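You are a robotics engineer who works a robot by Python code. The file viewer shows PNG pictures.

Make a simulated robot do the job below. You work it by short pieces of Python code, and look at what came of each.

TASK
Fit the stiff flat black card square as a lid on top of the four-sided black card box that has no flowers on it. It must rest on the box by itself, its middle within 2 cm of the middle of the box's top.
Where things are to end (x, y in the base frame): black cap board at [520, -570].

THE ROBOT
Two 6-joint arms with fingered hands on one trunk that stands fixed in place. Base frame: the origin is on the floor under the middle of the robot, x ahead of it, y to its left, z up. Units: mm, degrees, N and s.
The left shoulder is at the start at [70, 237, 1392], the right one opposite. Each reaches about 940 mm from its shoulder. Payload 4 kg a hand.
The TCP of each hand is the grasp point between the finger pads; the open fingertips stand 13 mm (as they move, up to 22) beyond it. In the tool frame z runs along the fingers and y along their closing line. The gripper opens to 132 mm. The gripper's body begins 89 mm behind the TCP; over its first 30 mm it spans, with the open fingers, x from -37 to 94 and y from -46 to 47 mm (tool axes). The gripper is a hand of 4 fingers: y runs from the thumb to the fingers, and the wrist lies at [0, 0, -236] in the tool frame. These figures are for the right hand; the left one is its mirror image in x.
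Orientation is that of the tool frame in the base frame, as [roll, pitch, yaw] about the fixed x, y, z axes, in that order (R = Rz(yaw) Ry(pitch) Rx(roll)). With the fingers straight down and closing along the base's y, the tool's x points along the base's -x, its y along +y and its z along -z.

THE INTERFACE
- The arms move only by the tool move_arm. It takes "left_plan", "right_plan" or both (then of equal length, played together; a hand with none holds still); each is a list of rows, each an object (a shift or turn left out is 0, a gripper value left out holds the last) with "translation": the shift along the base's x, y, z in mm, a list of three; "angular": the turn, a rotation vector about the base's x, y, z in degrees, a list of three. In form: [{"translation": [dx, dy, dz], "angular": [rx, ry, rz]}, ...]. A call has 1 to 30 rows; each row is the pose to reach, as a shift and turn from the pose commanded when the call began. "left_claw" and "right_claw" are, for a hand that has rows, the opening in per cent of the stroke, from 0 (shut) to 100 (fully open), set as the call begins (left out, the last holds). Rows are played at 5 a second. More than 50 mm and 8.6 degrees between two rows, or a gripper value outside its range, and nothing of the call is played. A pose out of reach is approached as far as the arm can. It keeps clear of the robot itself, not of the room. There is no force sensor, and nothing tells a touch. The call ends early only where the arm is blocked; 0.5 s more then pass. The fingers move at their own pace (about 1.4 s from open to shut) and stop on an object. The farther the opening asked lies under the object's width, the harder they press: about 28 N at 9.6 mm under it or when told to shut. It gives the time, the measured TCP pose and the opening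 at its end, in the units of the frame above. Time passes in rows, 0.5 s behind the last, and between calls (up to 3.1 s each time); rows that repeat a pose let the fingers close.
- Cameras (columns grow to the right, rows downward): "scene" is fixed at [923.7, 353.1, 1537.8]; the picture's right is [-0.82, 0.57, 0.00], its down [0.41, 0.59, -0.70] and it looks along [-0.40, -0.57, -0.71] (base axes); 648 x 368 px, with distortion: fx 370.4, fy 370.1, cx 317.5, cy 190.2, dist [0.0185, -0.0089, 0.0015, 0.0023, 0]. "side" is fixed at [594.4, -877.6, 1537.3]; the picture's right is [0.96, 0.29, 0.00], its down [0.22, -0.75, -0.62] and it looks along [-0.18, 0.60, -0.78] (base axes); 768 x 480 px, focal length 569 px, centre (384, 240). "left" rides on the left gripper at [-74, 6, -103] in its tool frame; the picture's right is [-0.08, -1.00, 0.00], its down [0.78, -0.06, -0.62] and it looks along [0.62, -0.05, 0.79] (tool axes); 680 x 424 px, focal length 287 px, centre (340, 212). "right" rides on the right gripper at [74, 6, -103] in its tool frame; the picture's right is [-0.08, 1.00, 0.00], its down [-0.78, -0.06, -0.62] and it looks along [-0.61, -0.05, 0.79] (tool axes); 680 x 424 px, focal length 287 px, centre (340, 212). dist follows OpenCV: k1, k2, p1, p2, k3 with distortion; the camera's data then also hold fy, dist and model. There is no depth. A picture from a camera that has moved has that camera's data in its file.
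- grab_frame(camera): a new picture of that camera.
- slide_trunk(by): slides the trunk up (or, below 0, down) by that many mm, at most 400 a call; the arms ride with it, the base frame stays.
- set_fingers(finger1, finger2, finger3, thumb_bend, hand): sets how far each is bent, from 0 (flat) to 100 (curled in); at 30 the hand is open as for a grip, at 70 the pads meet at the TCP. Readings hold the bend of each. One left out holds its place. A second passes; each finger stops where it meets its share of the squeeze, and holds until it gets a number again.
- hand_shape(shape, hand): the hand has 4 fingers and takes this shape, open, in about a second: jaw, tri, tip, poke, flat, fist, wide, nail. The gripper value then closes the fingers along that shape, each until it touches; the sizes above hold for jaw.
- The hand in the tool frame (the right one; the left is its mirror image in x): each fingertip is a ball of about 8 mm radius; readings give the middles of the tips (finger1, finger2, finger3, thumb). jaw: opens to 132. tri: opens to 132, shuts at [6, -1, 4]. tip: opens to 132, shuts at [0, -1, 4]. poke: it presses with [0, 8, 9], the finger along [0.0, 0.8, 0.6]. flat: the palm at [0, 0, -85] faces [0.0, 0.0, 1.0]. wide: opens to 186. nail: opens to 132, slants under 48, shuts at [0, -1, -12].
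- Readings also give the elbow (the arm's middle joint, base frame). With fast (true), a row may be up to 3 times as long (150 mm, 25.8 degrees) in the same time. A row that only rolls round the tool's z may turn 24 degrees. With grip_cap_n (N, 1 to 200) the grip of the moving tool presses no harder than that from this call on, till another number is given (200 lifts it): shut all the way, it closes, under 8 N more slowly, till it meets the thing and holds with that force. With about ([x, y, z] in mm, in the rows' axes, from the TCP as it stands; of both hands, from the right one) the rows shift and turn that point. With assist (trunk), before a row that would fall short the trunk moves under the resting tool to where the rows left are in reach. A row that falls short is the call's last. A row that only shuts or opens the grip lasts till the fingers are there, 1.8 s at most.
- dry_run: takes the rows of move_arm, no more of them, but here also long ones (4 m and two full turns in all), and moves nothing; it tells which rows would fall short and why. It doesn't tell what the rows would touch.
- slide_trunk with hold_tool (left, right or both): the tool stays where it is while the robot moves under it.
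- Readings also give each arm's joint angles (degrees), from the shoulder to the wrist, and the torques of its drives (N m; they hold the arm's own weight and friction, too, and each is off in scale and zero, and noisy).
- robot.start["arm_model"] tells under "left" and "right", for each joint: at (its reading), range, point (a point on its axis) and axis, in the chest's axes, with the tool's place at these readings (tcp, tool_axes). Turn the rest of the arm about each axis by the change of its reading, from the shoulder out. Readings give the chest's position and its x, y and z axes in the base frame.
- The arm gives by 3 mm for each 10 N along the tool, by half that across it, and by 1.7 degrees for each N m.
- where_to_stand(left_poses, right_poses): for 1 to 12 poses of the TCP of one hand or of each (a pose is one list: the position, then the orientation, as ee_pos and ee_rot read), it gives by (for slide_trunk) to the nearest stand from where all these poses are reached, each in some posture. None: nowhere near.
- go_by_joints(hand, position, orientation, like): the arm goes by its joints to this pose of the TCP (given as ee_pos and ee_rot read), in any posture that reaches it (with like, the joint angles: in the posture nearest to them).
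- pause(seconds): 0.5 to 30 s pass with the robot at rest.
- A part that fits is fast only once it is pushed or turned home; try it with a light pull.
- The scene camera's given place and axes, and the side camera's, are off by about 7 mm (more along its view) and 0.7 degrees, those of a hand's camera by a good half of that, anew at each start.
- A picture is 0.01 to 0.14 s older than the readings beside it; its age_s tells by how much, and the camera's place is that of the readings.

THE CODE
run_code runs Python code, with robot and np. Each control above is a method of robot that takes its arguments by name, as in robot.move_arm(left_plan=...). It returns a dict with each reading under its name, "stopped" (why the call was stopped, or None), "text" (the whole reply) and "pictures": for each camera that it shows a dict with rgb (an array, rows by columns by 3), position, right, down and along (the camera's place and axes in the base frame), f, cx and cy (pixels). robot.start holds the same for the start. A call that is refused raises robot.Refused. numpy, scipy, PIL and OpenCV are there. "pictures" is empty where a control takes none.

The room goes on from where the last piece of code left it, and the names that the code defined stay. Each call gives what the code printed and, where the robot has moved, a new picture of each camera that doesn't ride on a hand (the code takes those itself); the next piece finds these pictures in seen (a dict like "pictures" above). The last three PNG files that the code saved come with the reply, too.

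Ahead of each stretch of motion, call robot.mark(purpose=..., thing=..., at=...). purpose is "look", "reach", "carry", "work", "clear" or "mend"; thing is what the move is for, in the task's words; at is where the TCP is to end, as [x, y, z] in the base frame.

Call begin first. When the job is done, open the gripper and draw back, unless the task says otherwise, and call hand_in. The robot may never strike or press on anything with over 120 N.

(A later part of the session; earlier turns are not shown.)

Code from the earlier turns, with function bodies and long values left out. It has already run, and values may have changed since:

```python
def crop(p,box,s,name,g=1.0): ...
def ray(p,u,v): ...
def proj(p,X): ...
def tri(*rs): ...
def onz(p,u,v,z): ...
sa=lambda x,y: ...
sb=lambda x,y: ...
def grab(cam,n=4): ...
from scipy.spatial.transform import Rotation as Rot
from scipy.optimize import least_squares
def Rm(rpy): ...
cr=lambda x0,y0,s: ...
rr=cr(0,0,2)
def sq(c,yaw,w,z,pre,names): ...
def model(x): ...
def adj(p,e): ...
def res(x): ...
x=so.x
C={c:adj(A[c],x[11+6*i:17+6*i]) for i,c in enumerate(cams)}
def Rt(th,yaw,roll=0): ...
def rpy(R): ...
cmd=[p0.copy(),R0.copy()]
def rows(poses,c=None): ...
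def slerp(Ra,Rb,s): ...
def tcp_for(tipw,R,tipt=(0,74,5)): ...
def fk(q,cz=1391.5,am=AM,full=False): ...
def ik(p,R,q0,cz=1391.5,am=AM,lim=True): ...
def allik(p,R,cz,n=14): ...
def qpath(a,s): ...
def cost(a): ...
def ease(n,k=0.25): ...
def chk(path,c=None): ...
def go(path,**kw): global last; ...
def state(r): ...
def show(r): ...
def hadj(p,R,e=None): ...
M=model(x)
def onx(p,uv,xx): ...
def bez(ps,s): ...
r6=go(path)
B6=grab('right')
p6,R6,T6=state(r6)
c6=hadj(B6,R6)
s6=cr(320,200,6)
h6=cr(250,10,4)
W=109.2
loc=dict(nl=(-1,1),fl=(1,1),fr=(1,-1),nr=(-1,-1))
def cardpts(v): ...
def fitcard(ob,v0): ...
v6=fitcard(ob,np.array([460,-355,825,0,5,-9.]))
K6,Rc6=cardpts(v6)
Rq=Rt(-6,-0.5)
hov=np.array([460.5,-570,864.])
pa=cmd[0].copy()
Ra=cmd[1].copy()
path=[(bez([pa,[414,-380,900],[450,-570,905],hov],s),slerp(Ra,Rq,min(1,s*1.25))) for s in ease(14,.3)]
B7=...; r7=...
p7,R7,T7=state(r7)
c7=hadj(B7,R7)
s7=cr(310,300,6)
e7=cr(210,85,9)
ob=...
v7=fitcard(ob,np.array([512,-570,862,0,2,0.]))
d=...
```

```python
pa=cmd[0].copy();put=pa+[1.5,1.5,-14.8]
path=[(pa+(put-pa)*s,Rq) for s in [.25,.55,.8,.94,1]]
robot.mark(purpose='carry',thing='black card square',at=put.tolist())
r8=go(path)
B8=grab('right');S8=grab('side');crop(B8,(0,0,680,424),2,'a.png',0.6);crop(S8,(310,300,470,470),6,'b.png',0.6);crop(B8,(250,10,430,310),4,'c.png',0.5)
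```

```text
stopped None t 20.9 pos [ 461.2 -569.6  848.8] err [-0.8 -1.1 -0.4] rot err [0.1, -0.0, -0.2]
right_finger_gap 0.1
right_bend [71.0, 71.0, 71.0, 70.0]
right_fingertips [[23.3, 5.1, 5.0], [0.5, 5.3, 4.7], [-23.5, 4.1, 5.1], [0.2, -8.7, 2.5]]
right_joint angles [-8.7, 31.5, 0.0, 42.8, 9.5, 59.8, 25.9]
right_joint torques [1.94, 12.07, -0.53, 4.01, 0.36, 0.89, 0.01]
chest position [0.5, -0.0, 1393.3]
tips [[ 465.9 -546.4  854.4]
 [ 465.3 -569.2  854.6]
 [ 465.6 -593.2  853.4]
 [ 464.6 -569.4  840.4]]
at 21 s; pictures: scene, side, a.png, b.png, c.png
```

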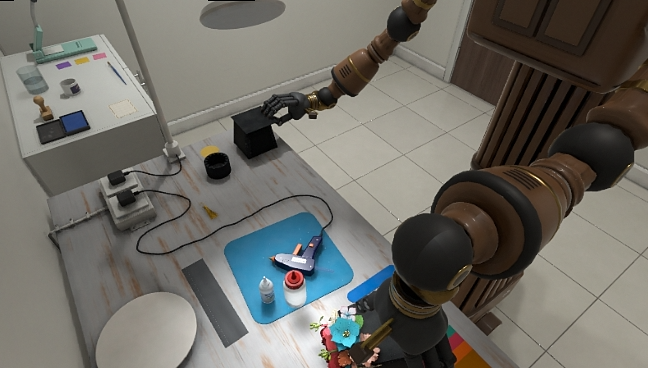

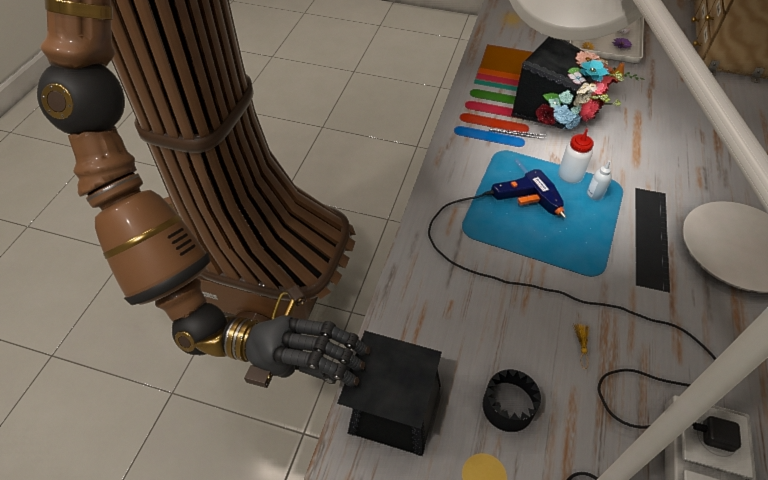

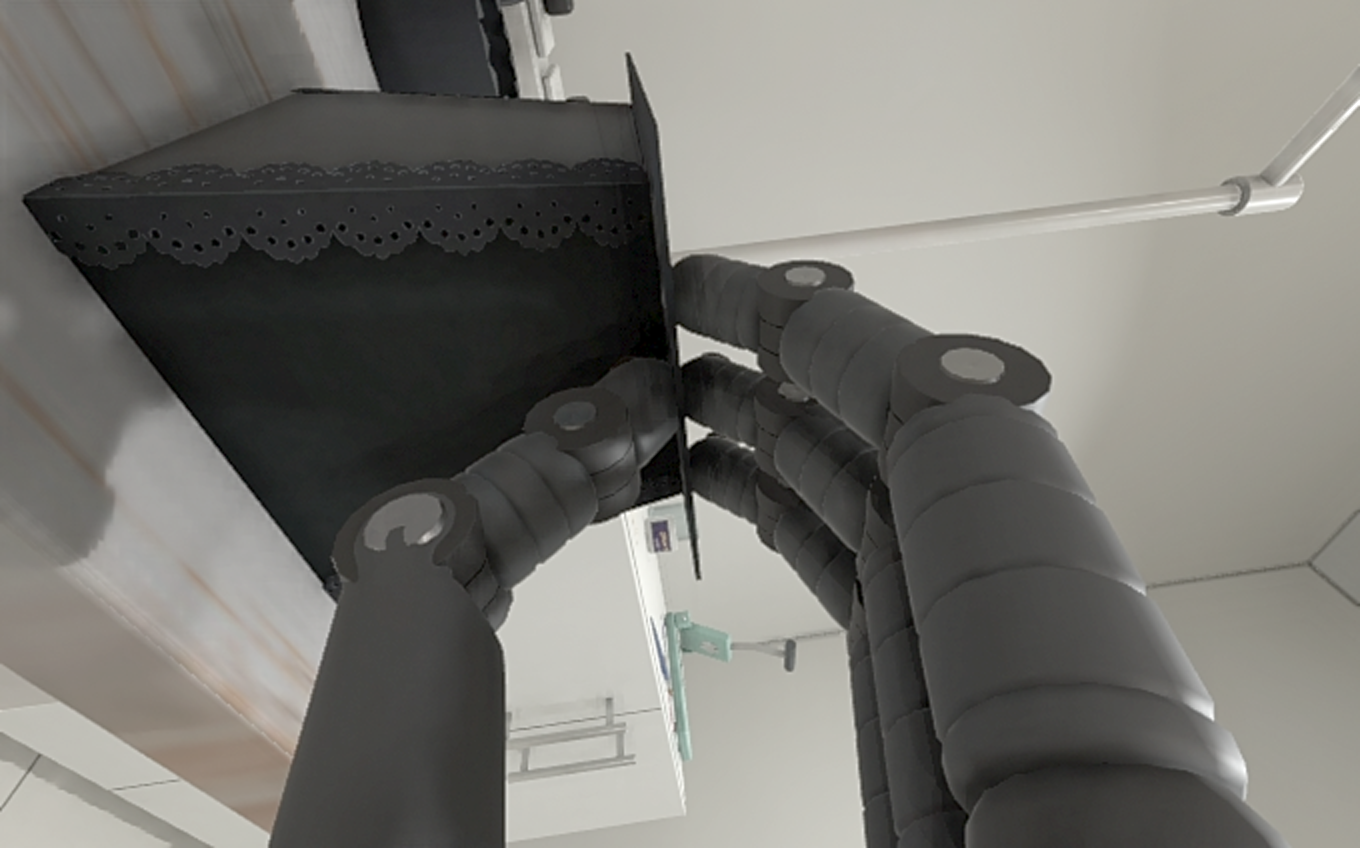

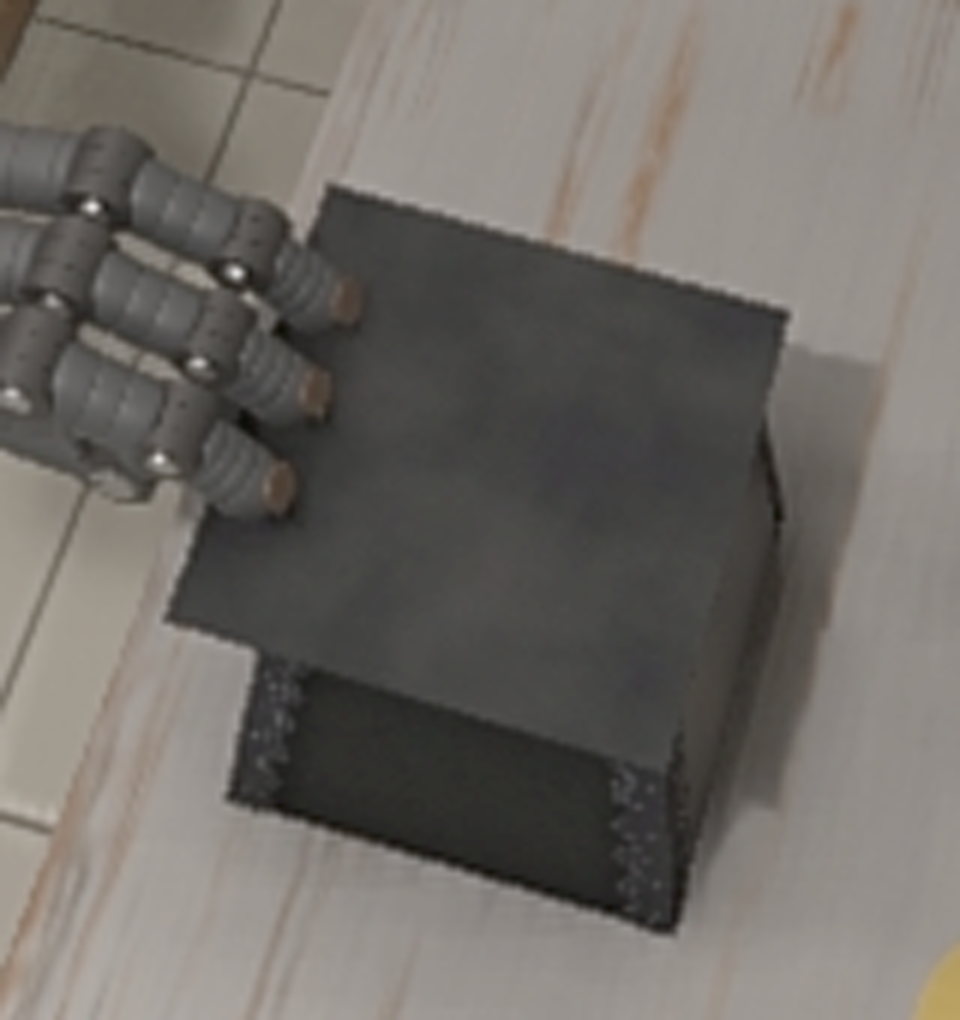

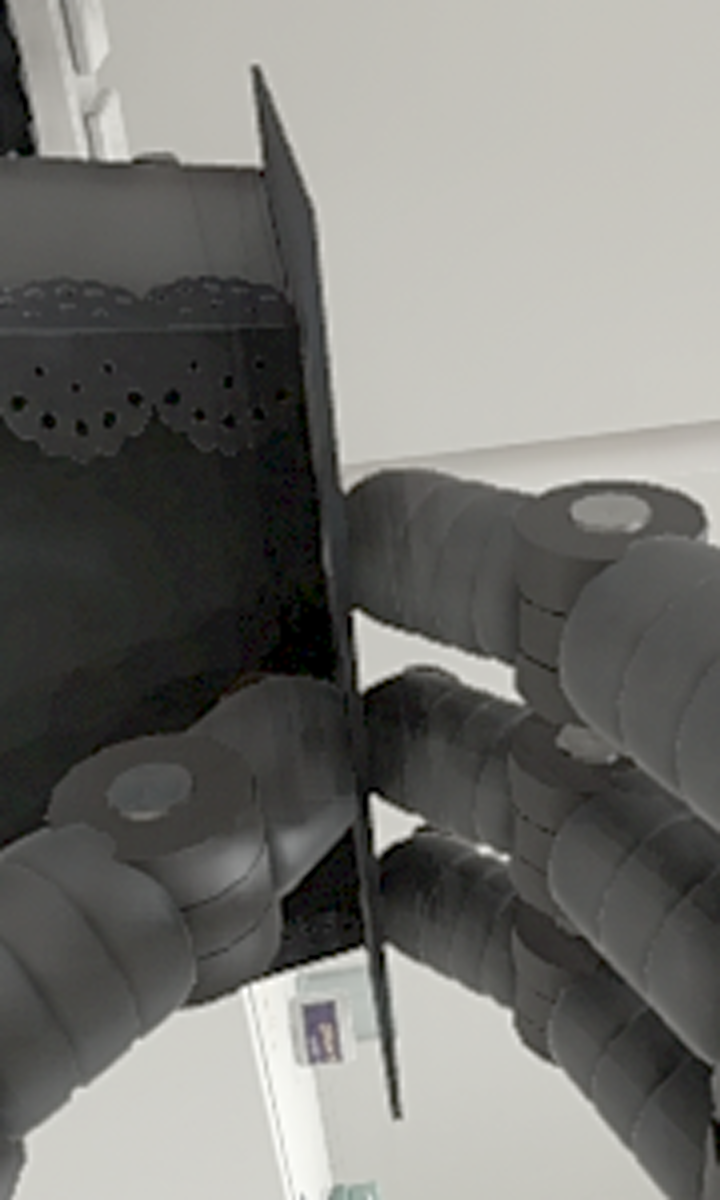

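```python
pa=cmd[0].copy();out=pa+[-32,0,0]
robot.mark(purpose='clear',thing='black card square',at=out.tolist())
r9=go([(pa,Rq)],right_claw=11)
if r9['right_finger_gap']>9:
    r10=go([(pa+(out-pa)*s,Rq) for s in [.15,.42,.75,1]])
B9=grab('right');S9=grab('side');crop(B9,(0,0,680,424),2,'a.png',0.6);crop(S9,(310,300,470,470),6,'b.png',0.6)
```

```text
stopped None t 22.4 pos [ 463.1 -569.   848.5] err [ 1.1 -0.5 -0.7] rot err [0.0, 0.1, 0.0]
right_finger_gap 13.7
right_bend [66.0, 65.0, 66.0, 66.0]
right_fingertips [[23.2, 15.5, 6.0], [0.2, 14.4, 5.5], [-23.0, 15.3, 4.8], [0.6, -16.5, 4.7]]
right_joint angles [-8.5, 31.5, 0.0, 42.7, 9.2, 59.7, 26.0]
right_joint torques [2.58, 11.82, -0.55, 4.3, 0.43, 1.02, -0.09]
chest position [-0.4, 1.0, 1392.2]
tips [[ 467.7 -545.8  864.5]
 [ 467.1 -568.8  863.4]
 [ 466.1 -592.   864.2]
 [ 469.5 -568.5  832.6]]
stopped None t 24.2 pos [ 428.4 -567.6  850. ] err [-1.6  0.9  0.8] rot err [0.0, 0.1, -0.2]
right_finger_gap 13.7
right_bend [66.0, 65.0, 66.0, 66.0]
right_fingertips [[23.2, 15.5, 6.0], [0.2, 14.4, 5.5], [-23.0, 15.3, 4.8], [0.6, -16.5, 4.7]]
right_joint angles [-14.3, 32.3, 0.0, 47.1, 12.9, 60.5, 24.3]
right_joint torques [1.52, 11.58, -0.53, 3.75, 0.5, 1.01, -0.07]
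chest position [-0.1, 1.0, 1392.3]
tips [[ 433.1 -544.5  866. ]
 [ 432.4 -567.4  864.9]
 [ 431.3 -590.6  865.7]
 [ 434.8 -567.1  834.1]]
at 24 s; pictures: scene, side, a.png, b.png
```

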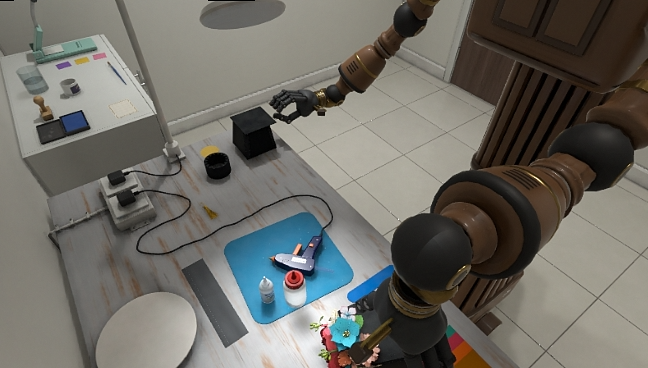

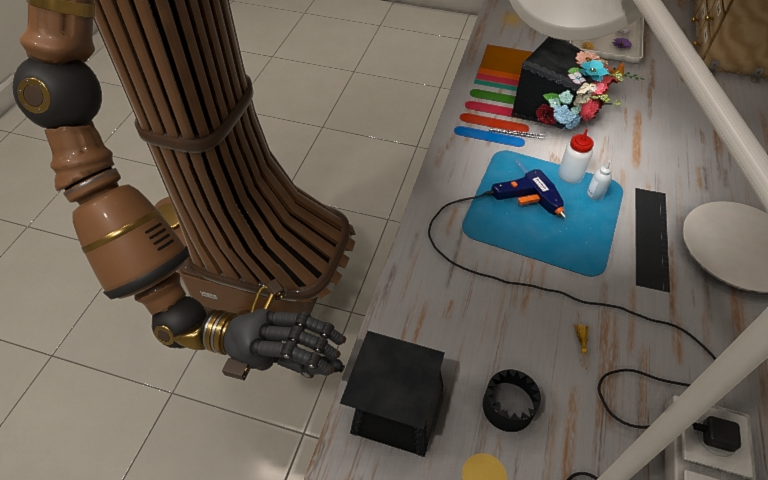

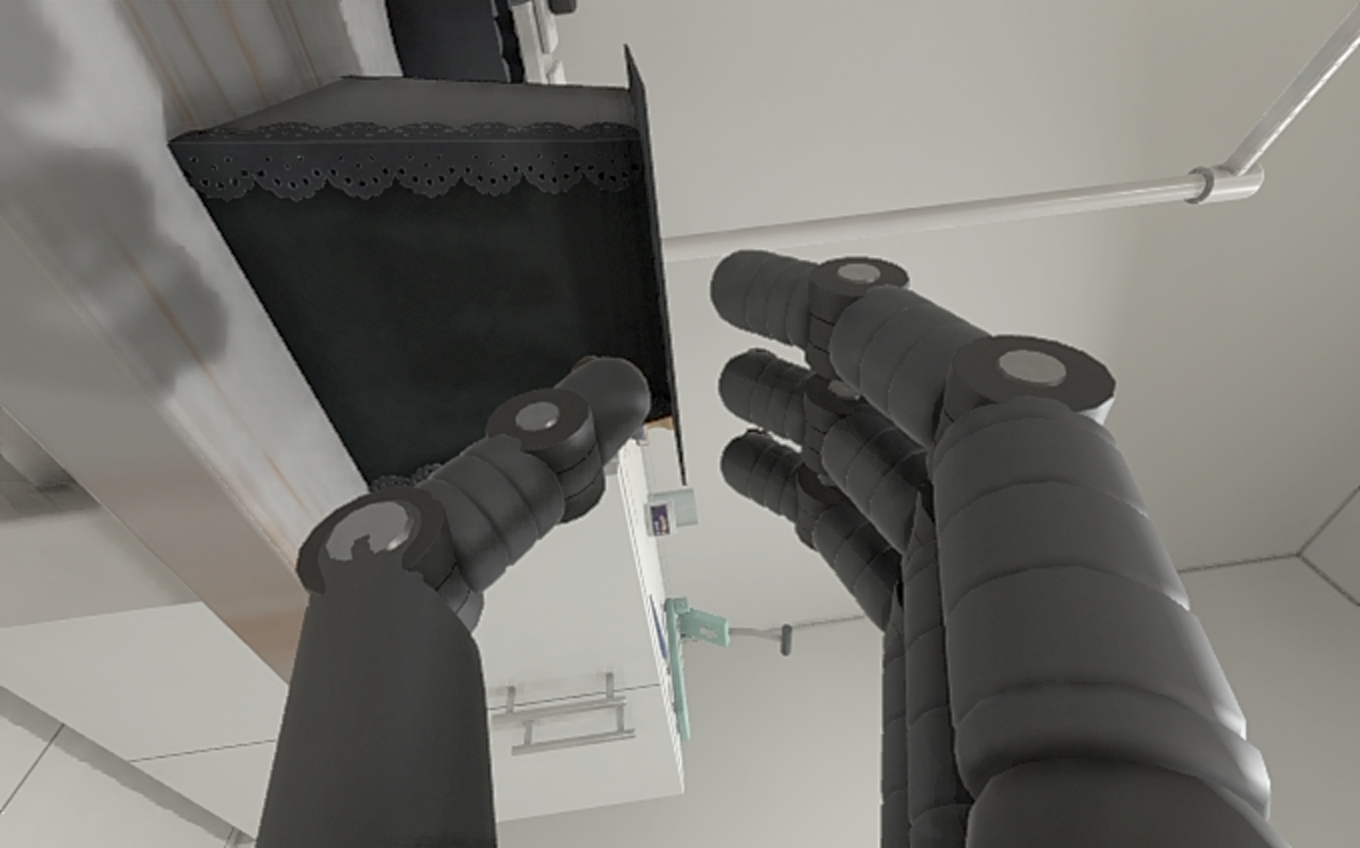

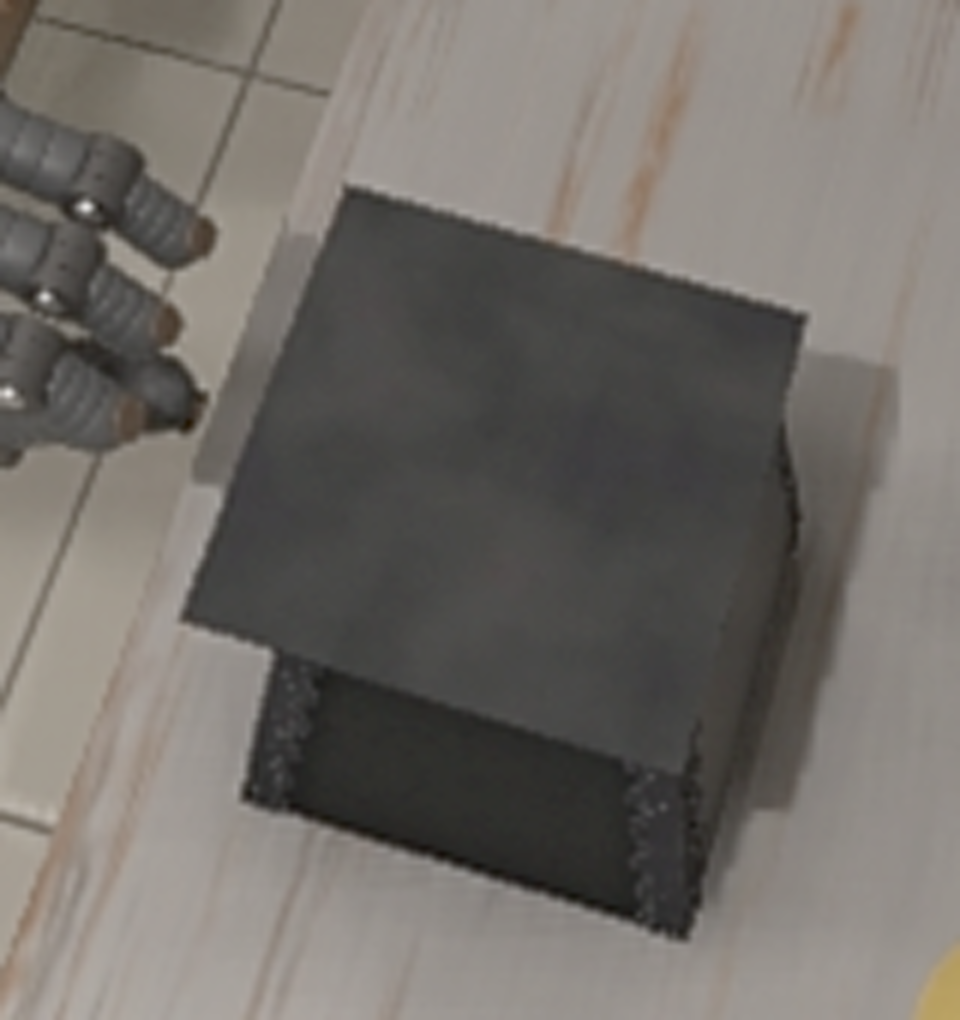

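```python
pa=cmd[0].copy();out=pa+[-70,0,45]
path=[(pa+(out-pa)*s,Rq) for s in ease(7,.3)]
d=robot.dry_run(right_plan=rows(path))['text'];print(d)
if d.startswith('every'):
    robot.mark(purpose='clear',thing='black card square',at=out.tolist())
    r11=go(path,right_claw=100)
S9=grab('side');E9=grab('scene');B10=grab('right')
ob=[(C['side'],k,s7(*uv)) for k,uv in dict(nl=(346,183),fl=(807,316),fr=(686,772),nr=(180,620)).items()]
f=lambda v:np.concatenate([(proj(c,cardpts(np.r_[v[0],v[1],849.5,0,0,v[2]])[0][k])[0]-uv) for c,k,uv in ob])
s=least_squares(f,[515,-570,0]);print('card',s.x,s.fun)
dsh=np.mean([onz(C['side'],*s7(*a),750.2)-onz(C['side'],*s7(*b),750.2) for a,b in [((240,800),(223,801)),((692,941),(676,938))]],0)
print('box shift',dsh,'box centre',x[5:7]+dsh[:2],'offset',s.x[:2]-x[5:7]-dsh[:2])
crop(S9,(310,300,470,470),6,'a.png',0.6);crop(E9,(210,85,310,175),9,'b.png',0.6);crop(B10,(0,0,680,424),2,'c.png',0.6)
```

```text
every row is in reach
right fingertips at the last pose, as now bent (base frame): [[363.0, -545.0, 910.0], [363.0, -568.0, 910.0], [363.0, -591.0, 910.0], [366.0, -568.0, 878.0]]
stopped None t 26.0 pos [ 360.6 -566.7  895.8] err [0.6 1.8 1.6] rot err [0.0, 0.1, -0.2]
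right_finger_gap 131.6
right_bend [30.0, 30.0, 30.0, 30.0]
right_fingertips [[23.1, 74.0, 5.1], [-0.2, 74.5, 5.2], [-23.3, 74.0, 4.7], [0.2, -76.1, 2.5]]
right_joint angles [-33.6, 38.9, 0.0, 67.2, 28.7, 58.5, 16.1]
right_joint torques [-2.24, 10.53, 0.43, 2.6, 0.14, 1.22, -0.06]
chest position [-0.1, 1.0, 1392.3]
tips [[ 358.3 -543.6  969.9]
 [ 358.1 -566.9  970.4]
 [ 357.4 -590.   969.9]
 [ 370.9 -566.6  820.4]]
card [ 515.1 -568.7   -0.5] [-0.2  0.2  0.5 -0.5 -0.3  0.3  0.   0. ]
box shift [3.7 0.9 0. ] box centre [ 522.9 -568.6] offset [-7.8 -0.1]
at 26 s; pictures: scene, side, a.png, b.png, c.png
```

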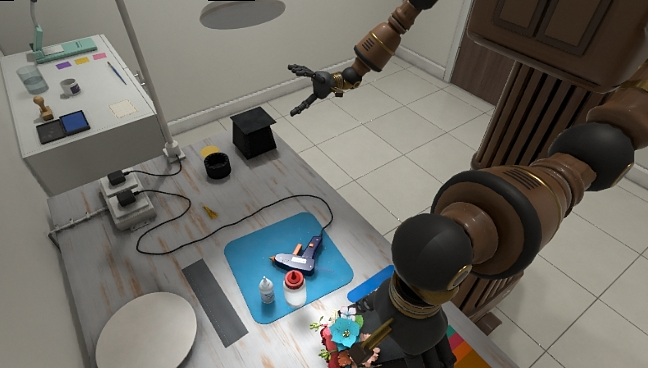

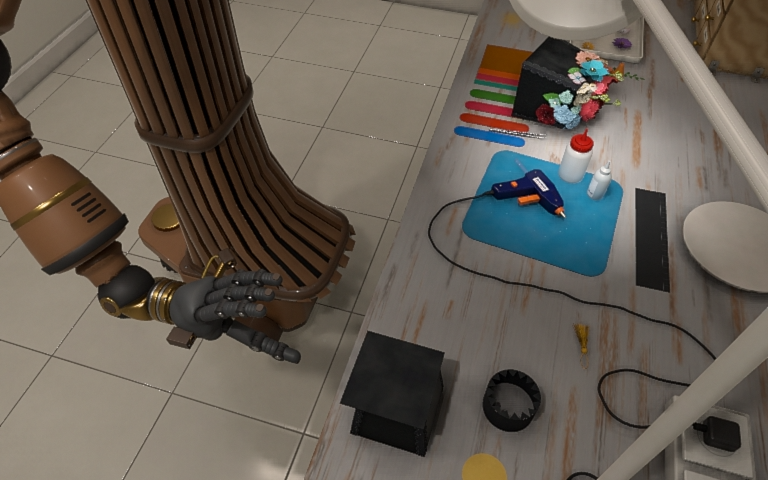

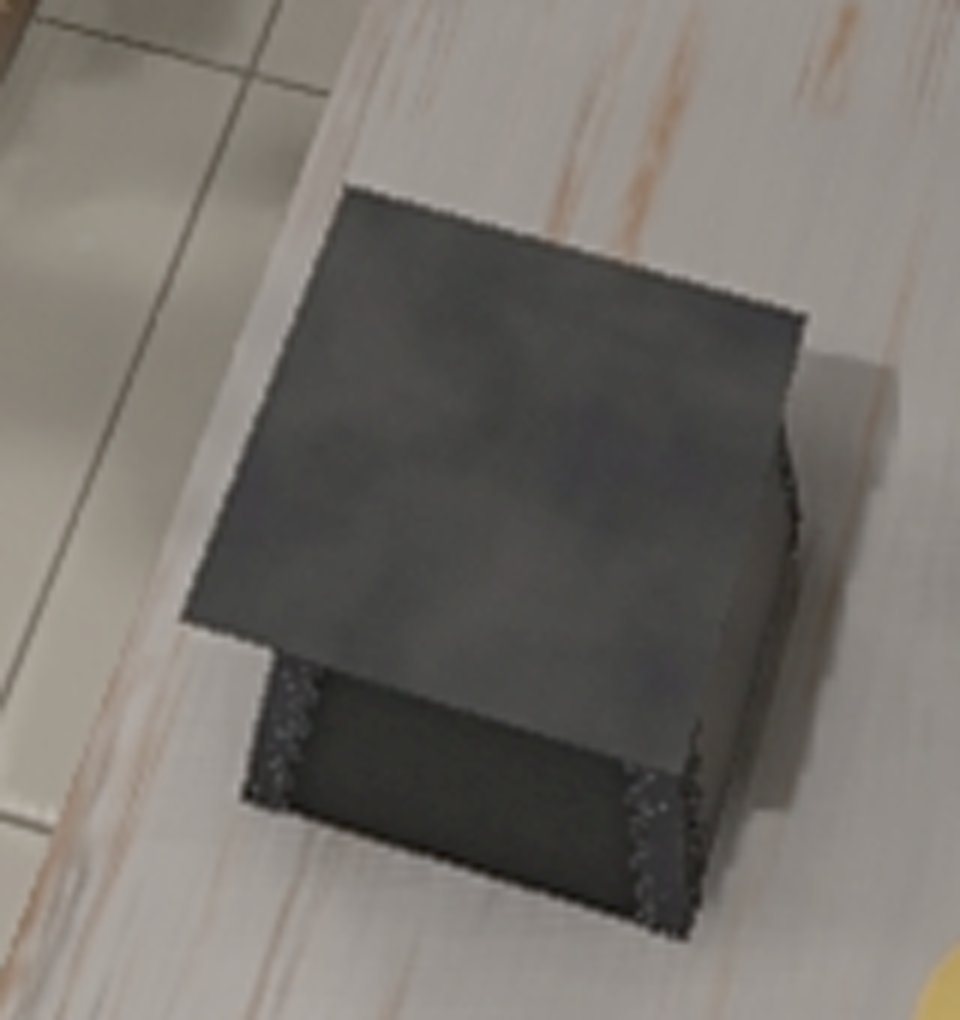

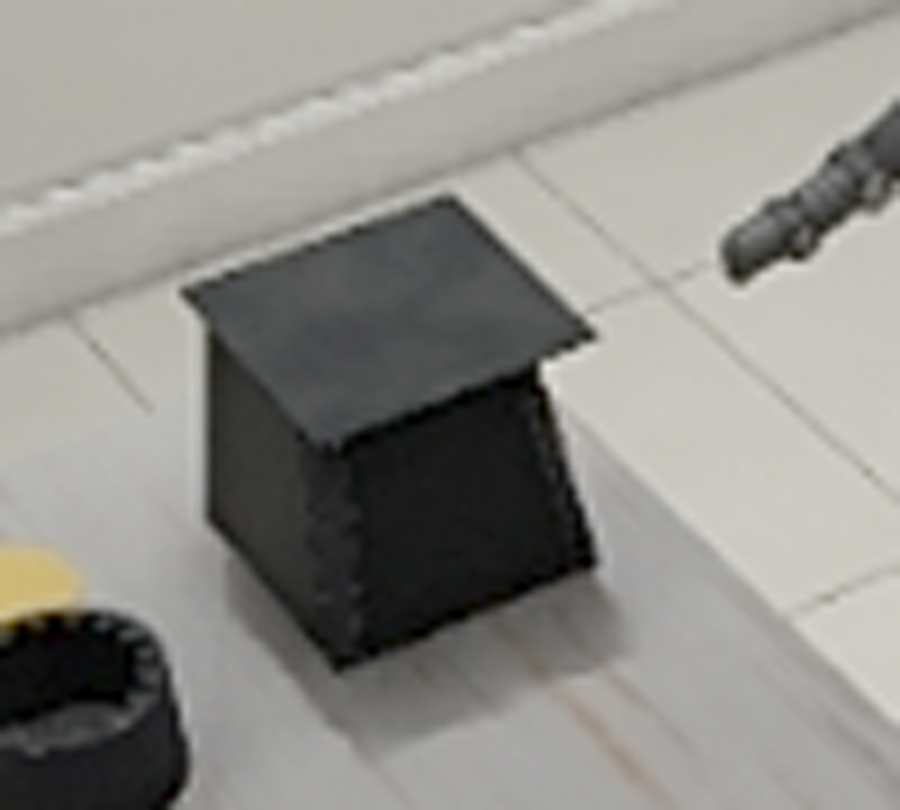

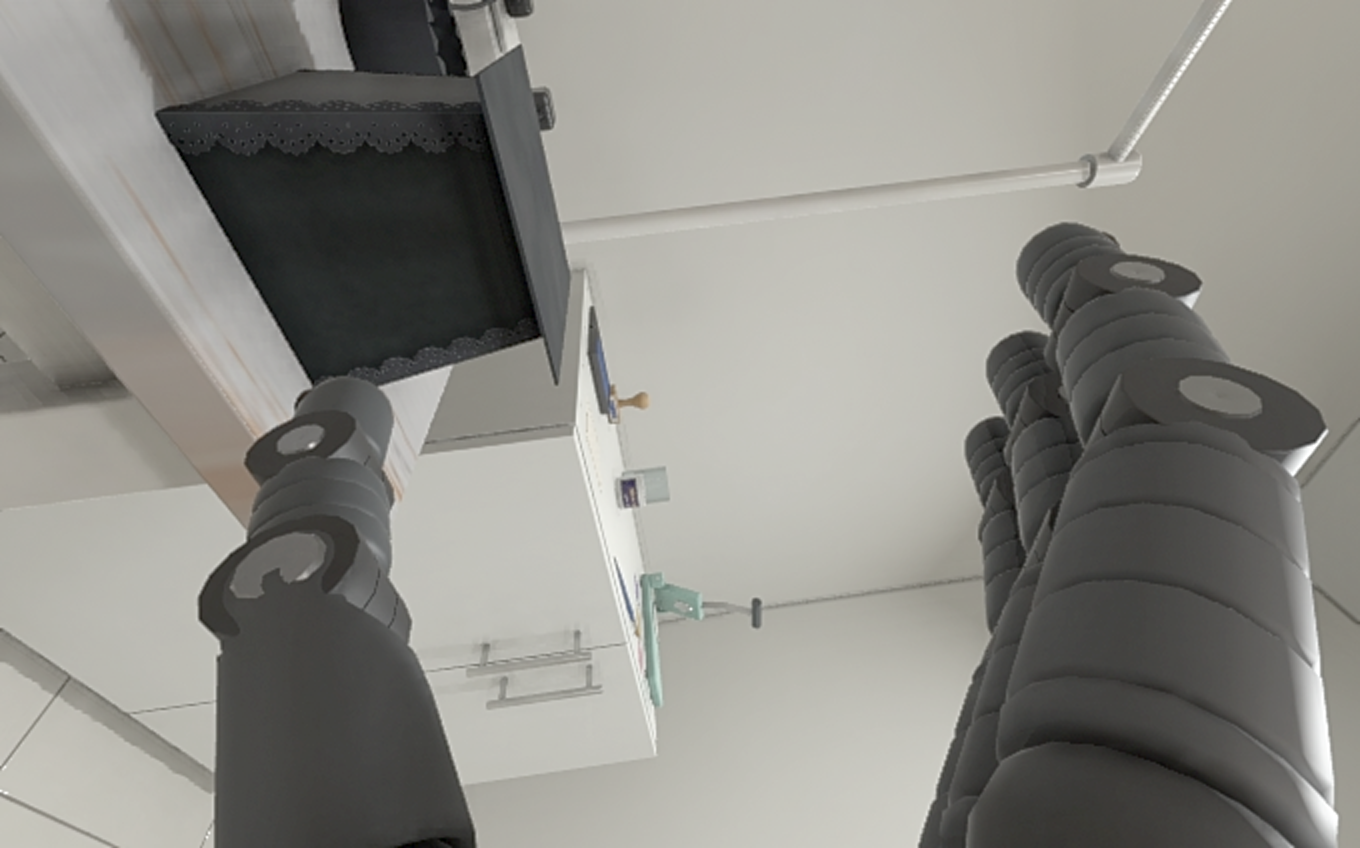

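Request:
hand_in()

```text
Handed in.
```

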